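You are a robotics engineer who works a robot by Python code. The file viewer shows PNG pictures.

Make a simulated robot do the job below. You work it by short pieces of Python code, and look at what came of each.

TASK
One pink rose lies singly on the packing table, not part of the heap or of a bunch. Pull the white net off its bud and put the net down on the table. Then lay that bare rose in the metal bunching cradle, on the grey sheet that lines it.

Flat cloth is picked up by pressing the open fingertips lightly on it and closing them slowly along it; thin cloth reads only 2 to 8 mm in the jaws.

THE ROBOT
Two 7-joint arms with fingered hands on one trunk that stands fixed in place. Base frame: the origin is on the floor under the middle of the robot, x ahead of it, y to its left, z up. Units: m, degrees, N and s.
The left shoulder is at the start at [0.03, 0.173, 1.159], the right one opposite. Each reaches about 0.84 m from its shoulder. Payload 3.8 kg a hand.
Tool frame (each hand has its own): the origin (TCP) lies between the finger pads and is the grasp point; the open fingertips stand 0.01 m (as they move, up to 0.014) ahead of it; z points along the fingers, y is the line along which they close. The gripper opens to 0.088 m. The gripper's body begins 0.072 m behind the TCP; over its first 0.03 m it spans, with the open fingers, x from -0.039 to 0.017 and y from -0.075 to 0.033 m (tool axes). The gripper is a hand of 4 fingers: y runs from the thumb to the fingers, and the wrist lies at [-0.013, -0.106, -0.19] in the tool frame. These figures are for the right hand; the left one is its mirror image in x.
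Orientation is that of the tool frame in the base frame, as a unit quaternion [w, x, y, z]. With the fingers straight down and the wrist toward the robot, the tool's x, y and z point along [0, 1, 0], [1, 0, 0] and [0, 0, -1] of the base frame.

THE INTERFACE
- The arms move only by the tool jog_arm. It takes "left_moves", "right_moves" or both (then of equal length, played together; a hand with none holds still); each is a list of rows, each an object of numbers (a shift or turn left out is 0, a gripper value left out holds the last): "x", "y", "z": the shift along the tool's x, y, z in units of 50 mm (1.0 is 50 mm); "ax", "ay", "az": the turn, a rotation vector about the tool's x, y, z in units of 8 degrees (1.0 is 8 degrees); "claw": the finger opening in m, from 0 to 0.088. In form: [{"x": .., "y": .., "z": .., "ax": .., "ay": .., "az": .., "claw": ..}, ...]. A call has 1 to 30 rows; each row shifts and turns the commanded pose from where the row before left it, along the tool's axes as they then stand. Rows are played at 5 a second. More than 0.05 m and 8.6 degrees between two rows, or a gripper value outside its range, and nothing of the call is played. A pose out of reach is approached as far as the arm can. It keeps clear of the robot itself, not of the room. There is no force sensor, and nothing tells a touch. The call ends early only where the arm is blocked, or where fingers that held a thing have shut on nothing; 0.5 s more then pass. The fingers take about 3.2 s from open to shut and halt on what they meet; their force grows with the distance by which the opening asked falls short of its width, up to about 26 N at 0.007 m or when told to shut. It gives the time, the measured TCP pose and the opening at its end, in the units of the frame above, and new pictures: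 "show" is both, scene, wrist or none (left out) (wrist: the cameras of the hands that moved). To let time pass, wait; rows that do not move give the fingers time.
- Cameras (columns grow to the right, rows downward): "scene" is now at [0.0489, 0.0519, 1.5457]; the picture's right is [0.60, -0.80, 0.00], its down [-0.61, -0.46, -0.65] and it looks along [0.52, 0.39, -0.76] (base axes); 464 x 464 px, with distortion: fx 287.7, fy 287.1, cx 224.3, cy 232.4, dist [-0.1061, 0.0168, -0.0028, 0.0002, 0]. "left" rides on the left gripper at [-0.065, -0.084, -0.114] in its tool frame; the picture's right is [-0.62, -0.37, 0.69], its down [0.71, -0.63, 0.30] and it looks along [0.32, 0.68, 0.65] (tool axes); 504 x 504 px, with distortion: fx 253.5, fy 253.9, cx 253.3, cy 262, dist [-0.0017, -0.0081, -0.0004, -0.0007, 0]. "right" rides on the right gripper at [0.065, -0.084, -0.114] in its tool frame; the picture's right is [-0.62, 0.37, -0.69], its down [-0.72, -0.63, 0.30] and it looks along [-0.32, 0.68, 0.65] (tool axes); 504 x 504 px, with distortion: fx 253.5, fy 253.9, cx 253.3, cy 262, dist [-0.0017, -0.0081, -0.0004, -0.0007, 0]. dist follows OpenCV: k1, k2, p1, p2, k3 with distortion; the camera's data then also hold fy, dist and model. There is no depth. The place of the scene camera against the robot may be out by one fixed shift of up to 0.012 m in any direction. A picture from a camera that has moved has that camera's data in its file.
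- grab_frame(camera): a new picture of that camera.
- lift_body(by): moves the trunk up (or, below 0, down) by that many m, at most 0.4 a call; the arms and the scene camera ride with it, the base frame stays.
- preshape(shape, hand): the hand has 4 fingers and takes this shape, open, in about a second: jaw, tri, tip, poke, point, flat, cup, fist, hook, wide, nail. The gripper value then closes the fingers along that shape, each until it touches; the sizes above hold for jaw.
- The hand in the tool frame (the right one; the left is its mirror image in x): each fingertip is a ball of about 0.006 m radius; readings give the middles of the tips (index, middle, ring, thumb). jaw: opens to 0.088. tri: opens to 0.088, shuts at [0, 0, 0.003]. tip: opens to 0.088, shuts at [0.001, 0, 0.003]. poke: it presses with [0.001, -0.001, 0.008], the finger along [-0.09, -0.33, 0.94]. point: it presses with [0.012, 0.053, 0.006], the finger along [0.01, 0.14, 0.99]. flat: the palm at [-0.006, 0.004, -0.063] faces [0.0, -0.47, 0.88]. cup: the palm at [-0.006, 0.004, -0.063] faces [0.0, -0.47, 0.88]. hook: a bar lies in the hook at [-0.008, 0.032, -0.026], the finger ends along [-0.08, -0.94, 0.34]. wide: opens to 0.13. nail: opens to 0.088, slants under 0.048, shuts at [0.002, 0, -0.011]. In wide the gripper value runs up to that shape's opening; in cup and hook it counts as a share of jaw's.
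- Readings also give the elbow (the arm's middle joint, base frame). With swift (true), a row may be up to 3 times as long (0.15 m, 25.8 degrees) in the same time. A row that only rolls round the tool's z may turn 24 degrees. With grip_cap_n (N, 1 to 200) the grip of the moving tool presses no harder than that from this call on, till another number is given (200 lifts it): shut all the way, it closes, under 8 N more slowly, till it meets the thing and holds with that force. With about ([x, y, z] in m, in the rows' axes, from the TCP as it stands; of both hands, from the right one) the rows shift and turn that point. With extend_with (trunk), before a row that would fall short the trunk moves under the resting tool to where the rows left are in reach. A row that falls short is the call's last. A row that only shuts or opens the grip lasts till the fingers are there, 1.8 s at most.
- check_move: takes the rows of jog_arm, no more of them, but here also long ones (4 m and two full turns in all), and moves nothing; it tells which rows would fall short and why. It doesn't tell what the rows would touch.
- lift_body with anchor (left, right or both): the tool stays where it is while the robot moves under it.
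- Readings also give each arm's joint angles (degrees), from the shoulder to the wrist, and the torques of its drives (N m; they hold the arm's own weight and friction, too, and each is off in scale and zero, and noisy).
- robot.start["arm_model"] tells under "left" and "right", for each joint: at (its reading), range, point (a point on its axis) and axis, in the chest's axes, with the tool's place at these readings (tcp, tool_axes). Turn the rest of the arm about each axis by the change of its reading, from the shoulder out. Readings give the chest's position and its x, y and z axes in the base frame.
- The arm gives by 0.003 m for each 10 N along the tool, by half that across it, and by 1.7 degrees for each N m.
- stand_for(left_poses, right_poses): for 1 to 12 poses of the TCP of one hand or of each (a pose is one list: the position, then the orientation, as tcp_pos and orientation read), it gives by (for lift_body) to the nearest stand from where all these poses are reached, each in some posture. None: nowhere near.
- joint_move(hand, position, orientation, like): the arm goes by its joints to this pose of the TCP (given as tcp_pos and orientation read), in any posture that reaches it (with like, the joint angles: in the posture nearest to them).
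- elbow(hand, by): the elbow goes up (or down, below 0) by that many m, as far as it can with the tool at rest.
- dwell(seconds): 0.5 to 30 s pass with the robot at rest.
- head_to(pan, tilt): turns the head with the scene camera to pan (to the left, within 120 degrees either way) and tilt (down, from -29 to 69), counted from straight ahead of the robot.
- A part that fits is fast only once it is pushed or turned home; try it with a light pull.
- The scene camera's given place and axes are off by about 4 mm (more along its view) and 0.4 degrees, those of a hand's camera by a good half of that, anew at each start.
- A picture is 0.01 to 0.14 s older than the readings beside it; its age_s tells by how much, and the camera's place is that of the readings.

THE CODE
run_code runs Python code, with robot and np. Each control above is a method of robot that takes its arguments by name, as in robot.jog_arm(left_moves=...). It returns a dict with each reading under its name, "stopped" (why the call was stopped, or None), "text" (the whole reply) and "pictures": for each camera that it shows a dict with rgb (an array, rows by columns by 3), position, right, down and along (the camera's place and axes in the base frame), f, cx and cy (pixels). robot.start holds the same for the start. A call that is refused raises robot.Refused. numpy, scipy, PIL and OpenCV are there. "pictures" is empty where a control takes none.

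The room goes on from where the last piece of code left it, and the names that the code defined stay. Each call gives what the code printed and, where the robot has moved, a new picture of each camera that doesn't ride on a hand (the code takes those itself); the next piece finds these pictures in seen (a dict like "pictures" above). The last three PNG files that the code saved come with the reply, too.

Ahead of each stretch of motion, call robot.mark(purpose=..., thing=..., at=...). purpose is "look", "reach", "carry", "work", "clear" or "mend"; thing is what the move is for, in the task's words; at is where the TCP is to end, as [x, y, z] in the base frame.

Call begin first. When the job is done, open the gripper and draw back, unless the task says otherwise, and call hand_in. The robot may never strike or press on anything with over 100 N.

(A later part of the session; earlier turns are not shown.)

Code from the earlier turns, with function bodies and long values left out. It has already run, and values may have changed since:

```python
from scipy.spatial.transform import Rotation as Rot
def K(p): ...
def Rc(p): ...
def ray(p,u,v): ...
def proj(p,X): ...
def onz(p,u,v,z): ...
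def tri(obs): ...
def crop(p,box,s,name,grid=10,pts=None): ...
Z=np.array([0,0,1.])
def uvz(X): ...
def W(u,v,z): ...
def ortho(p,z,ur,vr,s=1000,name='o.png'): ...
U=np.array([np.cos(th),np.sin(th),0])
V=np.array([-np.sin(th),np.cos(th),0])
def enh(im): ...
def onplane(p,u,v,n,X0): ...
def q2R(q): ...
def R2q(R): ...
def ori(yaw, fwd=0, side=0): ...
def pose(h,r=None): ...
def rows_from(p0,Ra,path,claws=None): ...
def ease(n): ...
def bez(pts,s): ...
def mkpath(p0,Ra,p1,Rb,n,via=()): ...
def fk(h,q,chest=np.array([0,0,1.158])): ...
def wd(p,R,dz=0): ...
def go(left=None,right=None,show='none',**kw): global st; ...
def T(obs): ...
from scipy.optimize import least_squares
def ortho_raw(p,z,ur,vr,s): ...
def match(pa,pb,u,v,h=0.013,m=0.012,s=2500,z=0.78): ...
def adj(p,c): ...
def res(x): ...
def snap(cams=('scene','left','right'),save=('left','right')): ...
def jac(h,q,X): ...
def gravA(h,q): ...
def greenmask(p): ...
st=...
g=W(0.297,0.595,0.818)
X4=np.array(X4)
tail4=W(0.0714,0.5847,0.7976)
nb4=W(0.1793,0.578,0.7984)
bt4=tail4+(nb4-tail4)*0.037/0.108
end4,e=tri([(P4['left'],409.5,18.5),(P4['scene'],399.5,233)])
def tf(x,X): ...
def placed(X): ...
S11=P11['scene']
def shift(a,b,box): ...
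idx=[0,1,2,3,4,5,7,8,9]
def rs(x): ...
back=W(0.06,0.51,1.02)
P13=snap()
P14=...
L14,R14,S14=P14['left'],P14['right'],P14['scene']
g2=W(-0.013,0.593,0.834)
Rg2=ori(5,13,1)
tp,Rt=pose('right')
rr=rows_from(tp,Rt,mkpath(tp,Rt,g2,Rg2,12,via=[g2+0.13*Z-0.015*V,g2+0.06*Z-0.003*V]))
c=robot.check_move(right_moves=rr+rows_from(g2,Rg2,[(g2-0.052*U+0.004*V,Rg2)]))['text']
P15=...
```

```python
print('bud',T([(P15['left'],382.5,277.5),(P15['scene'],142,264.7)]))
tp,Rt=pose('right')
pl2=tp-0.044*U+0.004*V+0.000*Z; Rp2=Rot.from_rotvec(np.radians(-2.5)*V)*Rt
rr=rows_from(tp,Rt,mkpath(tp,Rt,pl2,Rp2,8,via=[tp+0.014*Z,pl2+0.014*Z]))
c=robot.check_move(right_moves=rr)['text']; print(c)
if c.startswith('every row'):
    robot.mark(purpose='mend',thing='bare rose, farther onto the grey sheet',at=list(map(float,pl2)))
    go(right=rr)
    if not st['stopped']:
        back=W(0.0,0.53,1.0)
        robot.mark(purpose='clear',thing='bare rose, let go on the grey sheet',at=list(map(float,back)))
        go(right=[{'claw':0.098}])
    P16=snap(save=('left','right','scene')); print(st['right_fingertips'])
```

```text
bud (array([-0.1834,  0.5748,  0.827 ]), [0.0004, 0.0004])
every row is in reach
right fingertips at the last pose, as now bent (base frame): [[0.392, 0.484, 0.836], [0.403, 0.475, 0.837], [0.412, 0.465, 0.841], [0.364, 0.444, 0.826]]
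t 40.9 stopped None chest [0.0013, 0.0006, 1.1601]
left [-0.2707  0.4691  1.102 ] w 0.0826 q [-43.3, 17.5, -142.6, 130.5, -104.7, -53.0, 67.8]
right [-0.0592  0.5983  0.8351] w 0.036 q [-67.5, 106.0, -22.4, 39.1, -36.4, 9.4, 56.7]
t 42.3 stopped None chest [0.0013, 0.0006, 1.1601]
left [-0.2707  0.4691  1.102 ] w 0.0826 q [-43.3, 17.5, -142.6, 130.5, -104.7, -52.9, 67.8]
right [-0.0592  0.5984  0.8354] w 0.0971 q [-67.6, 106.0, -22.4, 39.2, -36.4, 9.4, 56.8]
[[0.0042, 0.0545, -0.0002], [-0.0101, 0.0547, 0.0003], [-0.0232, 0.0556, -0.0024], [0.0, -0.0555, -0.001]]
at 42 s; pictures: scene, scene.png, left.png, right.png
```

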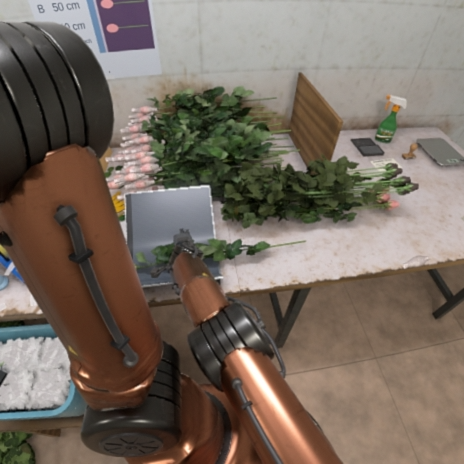

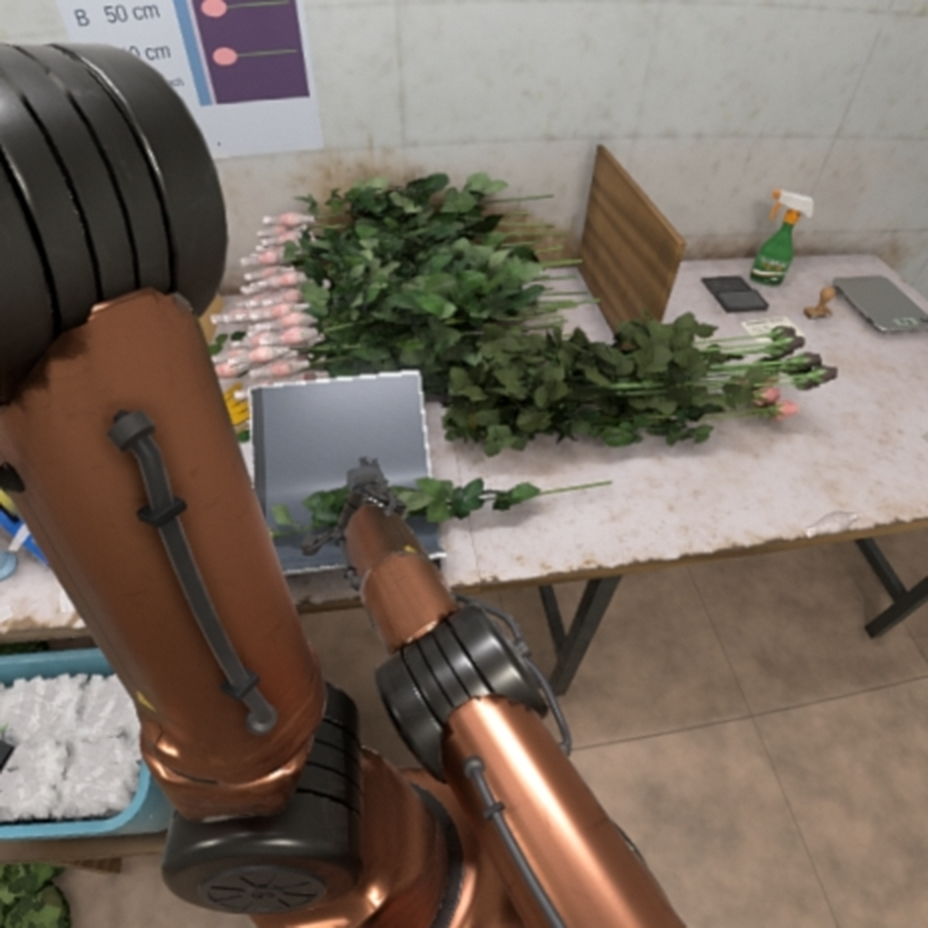

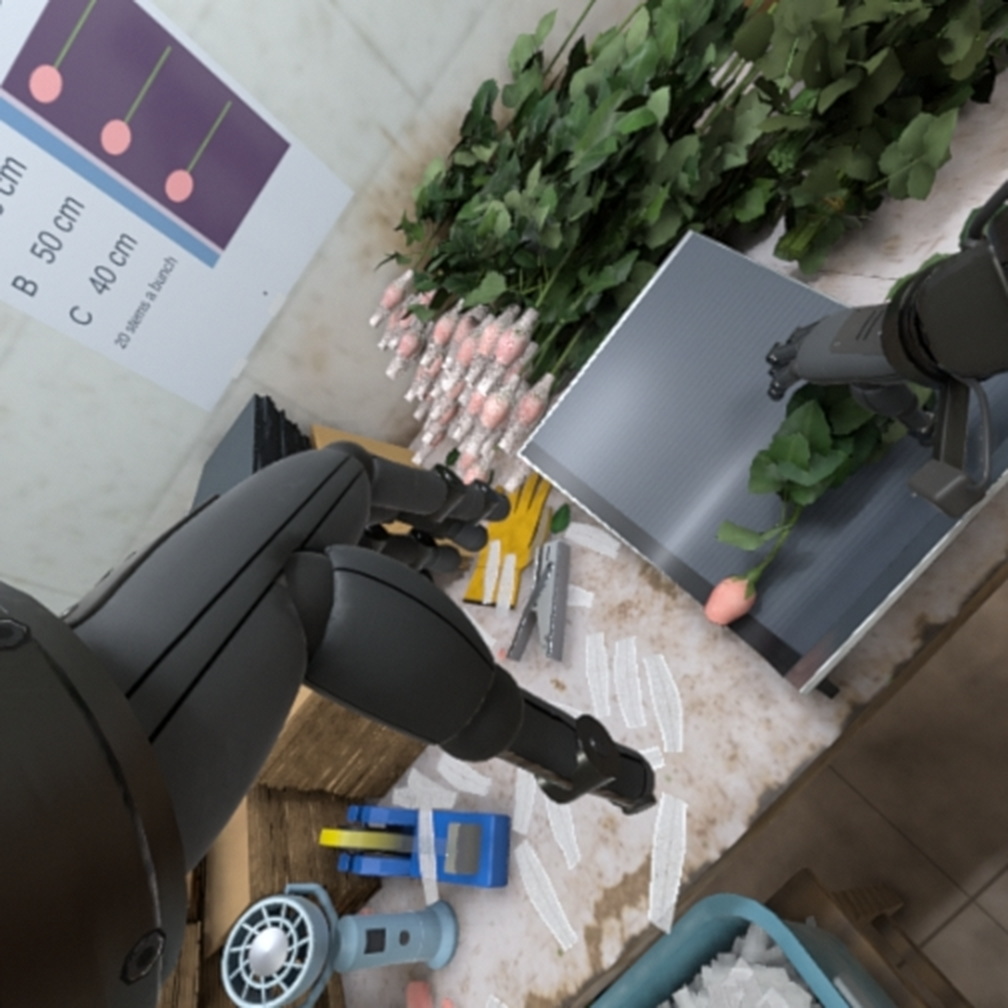

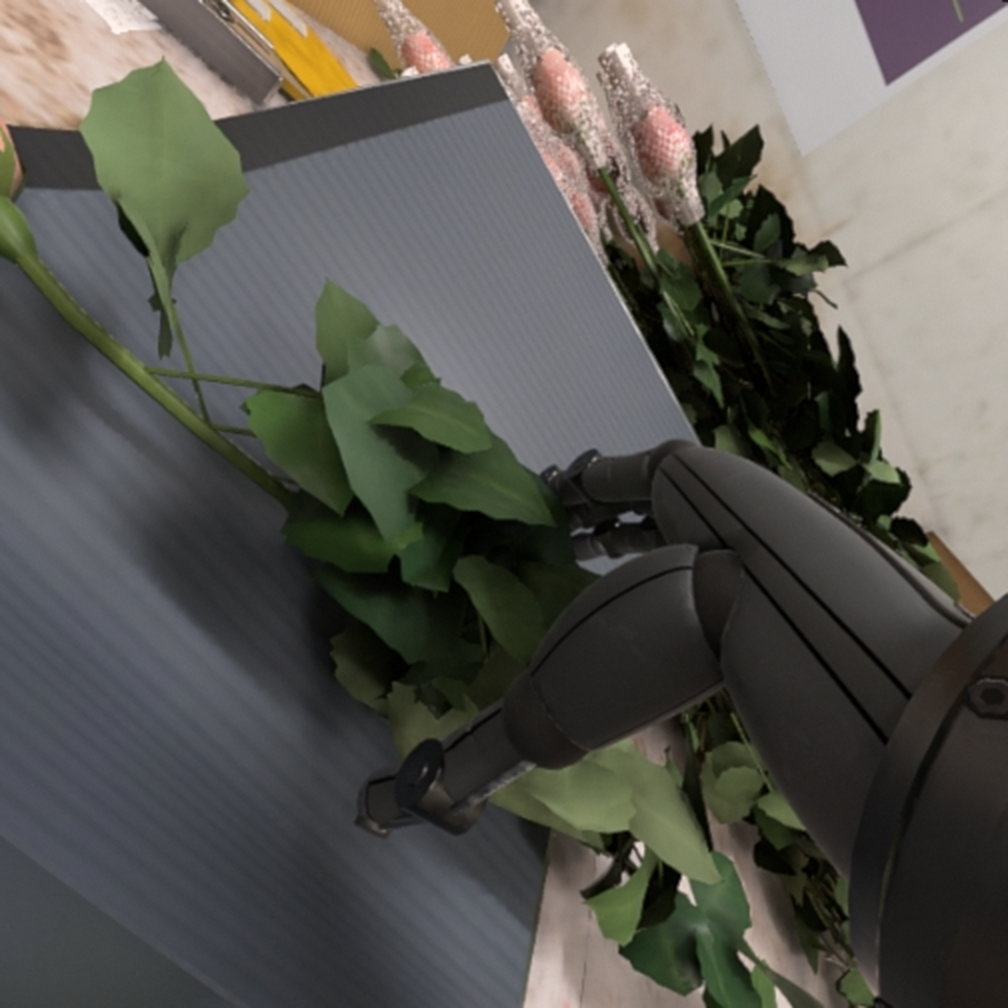

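```python
R16,L16,S16=P16['right'],P16['left'],P16['scene']
bc4=tail4+(nb4-tail4)*0.056/0.108
obs=np.array([(80.5,28.5),(73,184.5),(104.5,212.5),(184.5,210),(246,224),(277,262),(292,451),(360,441),(164,139)])
def rs(x): return np.r_[(proj(R16,tf(x,X4[idx]))-obs).ravel(),proj(L16,tf(x,bc4))[0]-[365,300],2*(proj(S16,tf(x,end4))[0]-[305.5,241.3])]
s=least_squares(rs,np.r_[pl2-g,0,0,0],loss='soft_l1'); xr=s.x; print(uvz(xr[:3]),uvz(np.degrees(xr[3:])),s.fun.round(1))
print('bud tip',uvz(tf(xr,bt4)),'bud',uvz(tf(xr,bc4)),'end',uvz(tf(xr,end4)))
print('sheet end',uvz(onz(R16,30,94,0.791)),'metal end',uvz(onz(R16,25,63.5,0.788)),'sheet right',uvz(onz(R16,268,460,0.791)))
print('L sheet end',uvz(onz(L16,378,309,0.791)),uvz(onz(L16,347,287.5,0.791)))
crop(L16,(320,240,420,350),8,'a.png')
print('net',shift(S11,S16,(404,250,432,261)))
```

```text
[-0.3563  0.0027  0.0146] [-0.6086  0.1303  0.6758] [ 1.6  0.1 -0.3  0.4 -1.8 -0.8 -0.2  0.6  0.5 -0.1  0.4 -0.1 -0.4 -0.2
  0.1  0.3 -0.6 -0.  -2.   0.2  0.4 -1.5]
bud tip [-0.2478  0.5827  0.813 ] bud [-0.2288  0.5817  0.8131] end [0.346  0.6172 0.7991]
sheet end [-0.2249  0.6249  0.791 ] metal end [-0.2484  0.6415  0.788 ] sheet right [0.0497 0.5719 0.791 ]
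L sheet end [-0.2249  0.5645  0.791 ] [-0.2286  0.6328  0.791 ]
net [-0.0417  0.0069  0.9999]
at 42 s; pictures: a.png
```

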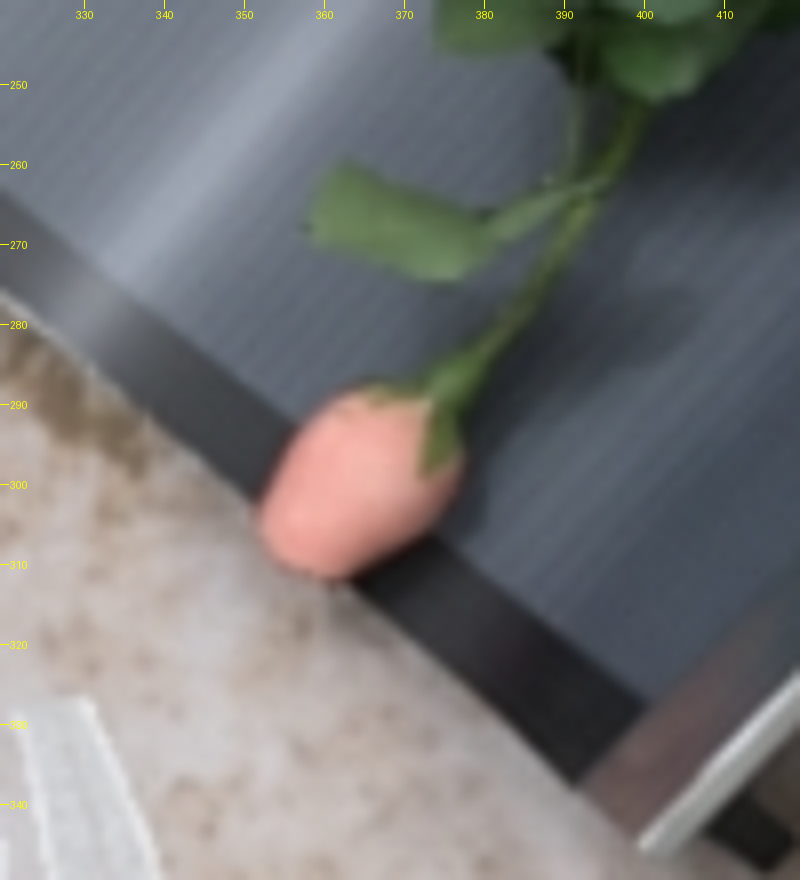

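```python
tp,Rt=pose('right'); back=W(-0.02,0.545,1.01)
rr=rows_from(tp,Rt,mkpath(tp,Rt,back,Rt,9,via=[tp+0.08*Z-0.004*V,tp+0.14*Z-0.015*V]))
c=robot.check_move(right_moves=rr)['text']; print(c)
if c.startswith('every row'):
    robot.mark(purpose='clear',thing='bare rose in the bunching cradle',at=list(map(float,back)))
    go(right=rr)
    P17=snap(save=('left','right','scene'))
    print(shift(S11,P17['scene'],(404,250,432,261)),shift(L16,P17['left'],(348,280,385,318)))
```

```text
every row is in reach
right fingertips at the last pose, as now bent (base frame): [[0.402, 0.443, 1.021], [0.414, 0.434, 1.022], [0.423, 0.425, 1.026], [0.338, 0.358, 0.998]]
t 44.6 stopped None chest [0.0013, 0.0007, 1.1601]
left [-0.2708  0.4692  1.1019] w 0.0826 q [-43.3, 17.5, -142.6, 130.5, -104.7, -53.0, 67.8]
right [-0.0185  0.5457  1.0089] w 0.0974 q [-75.0, 71.5, -24.0, 79.1, -36.7, 2.4, 52.2]
[-0.0901 -0.0196  0.9987] [-0.1752 -0.0611  1.0481]
at 45 s; pictures: scene, scene.png, left.png, right.png
```

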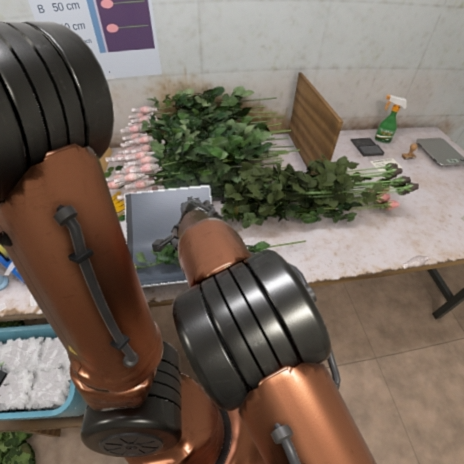

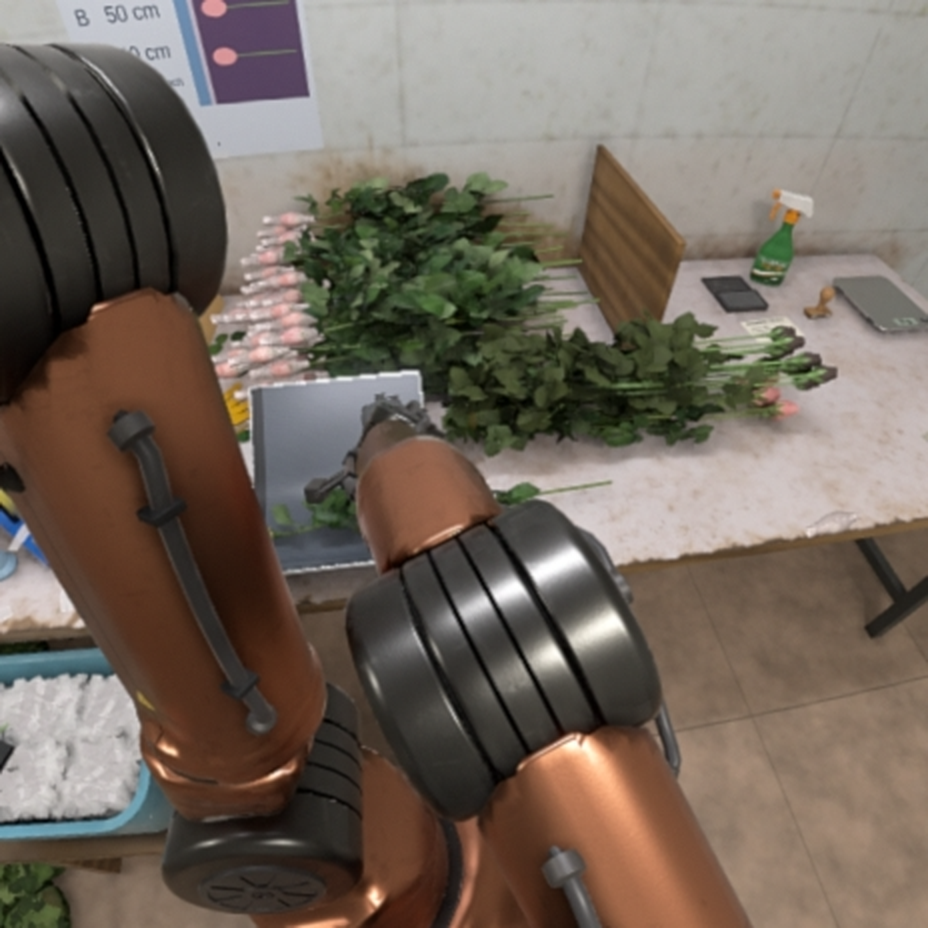

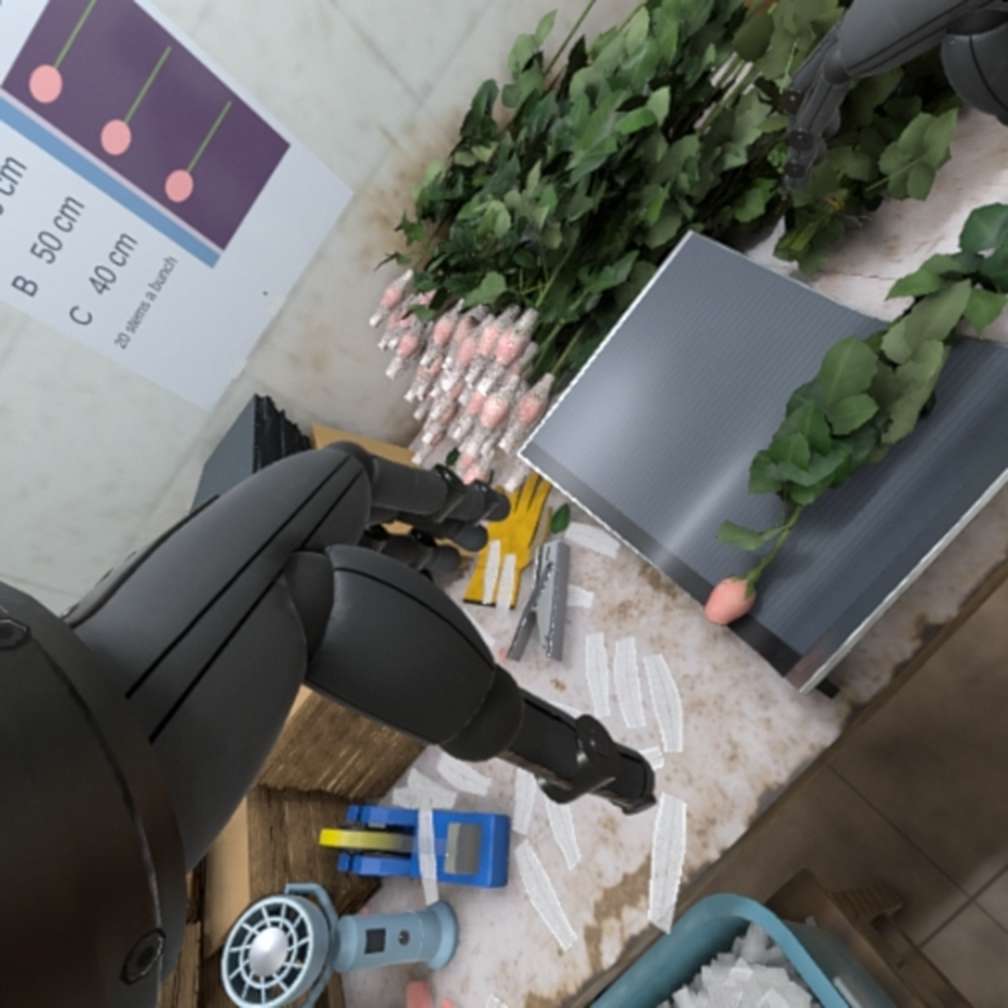

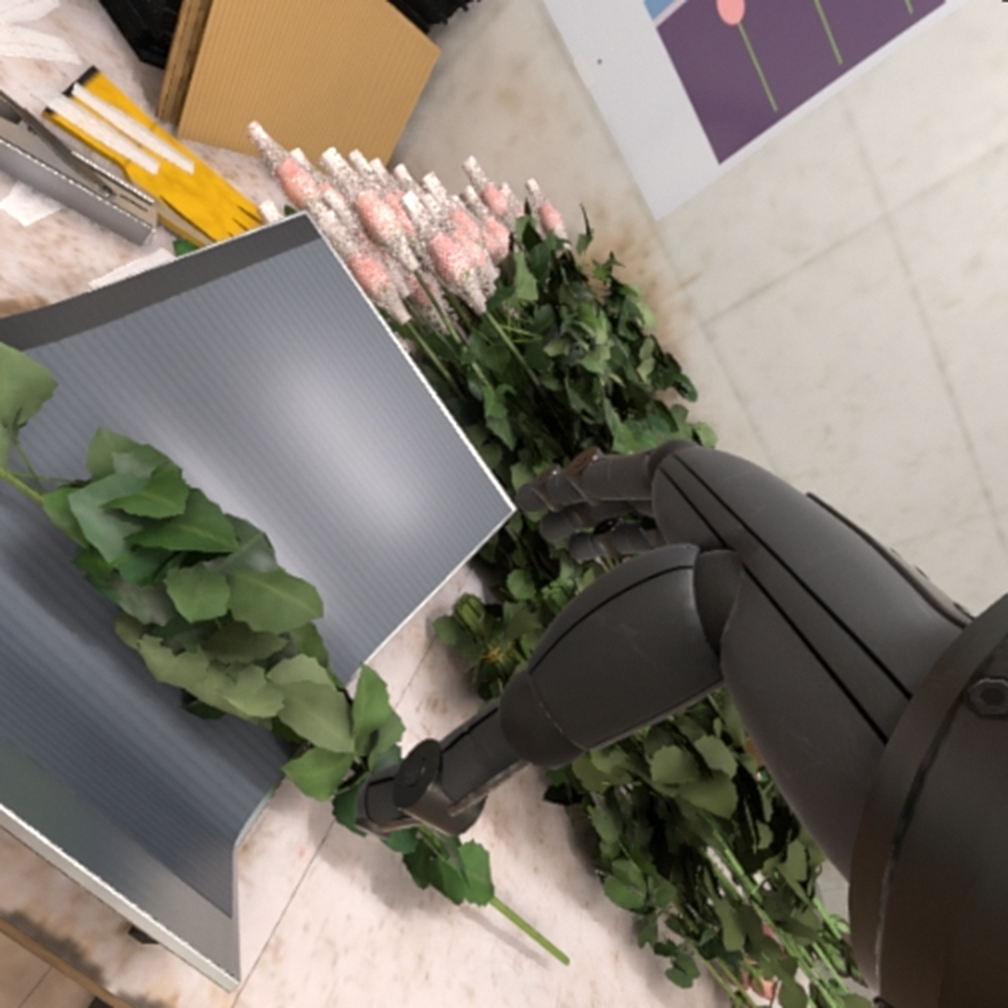

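Request:
hand_in()

```text
Handed in.
```

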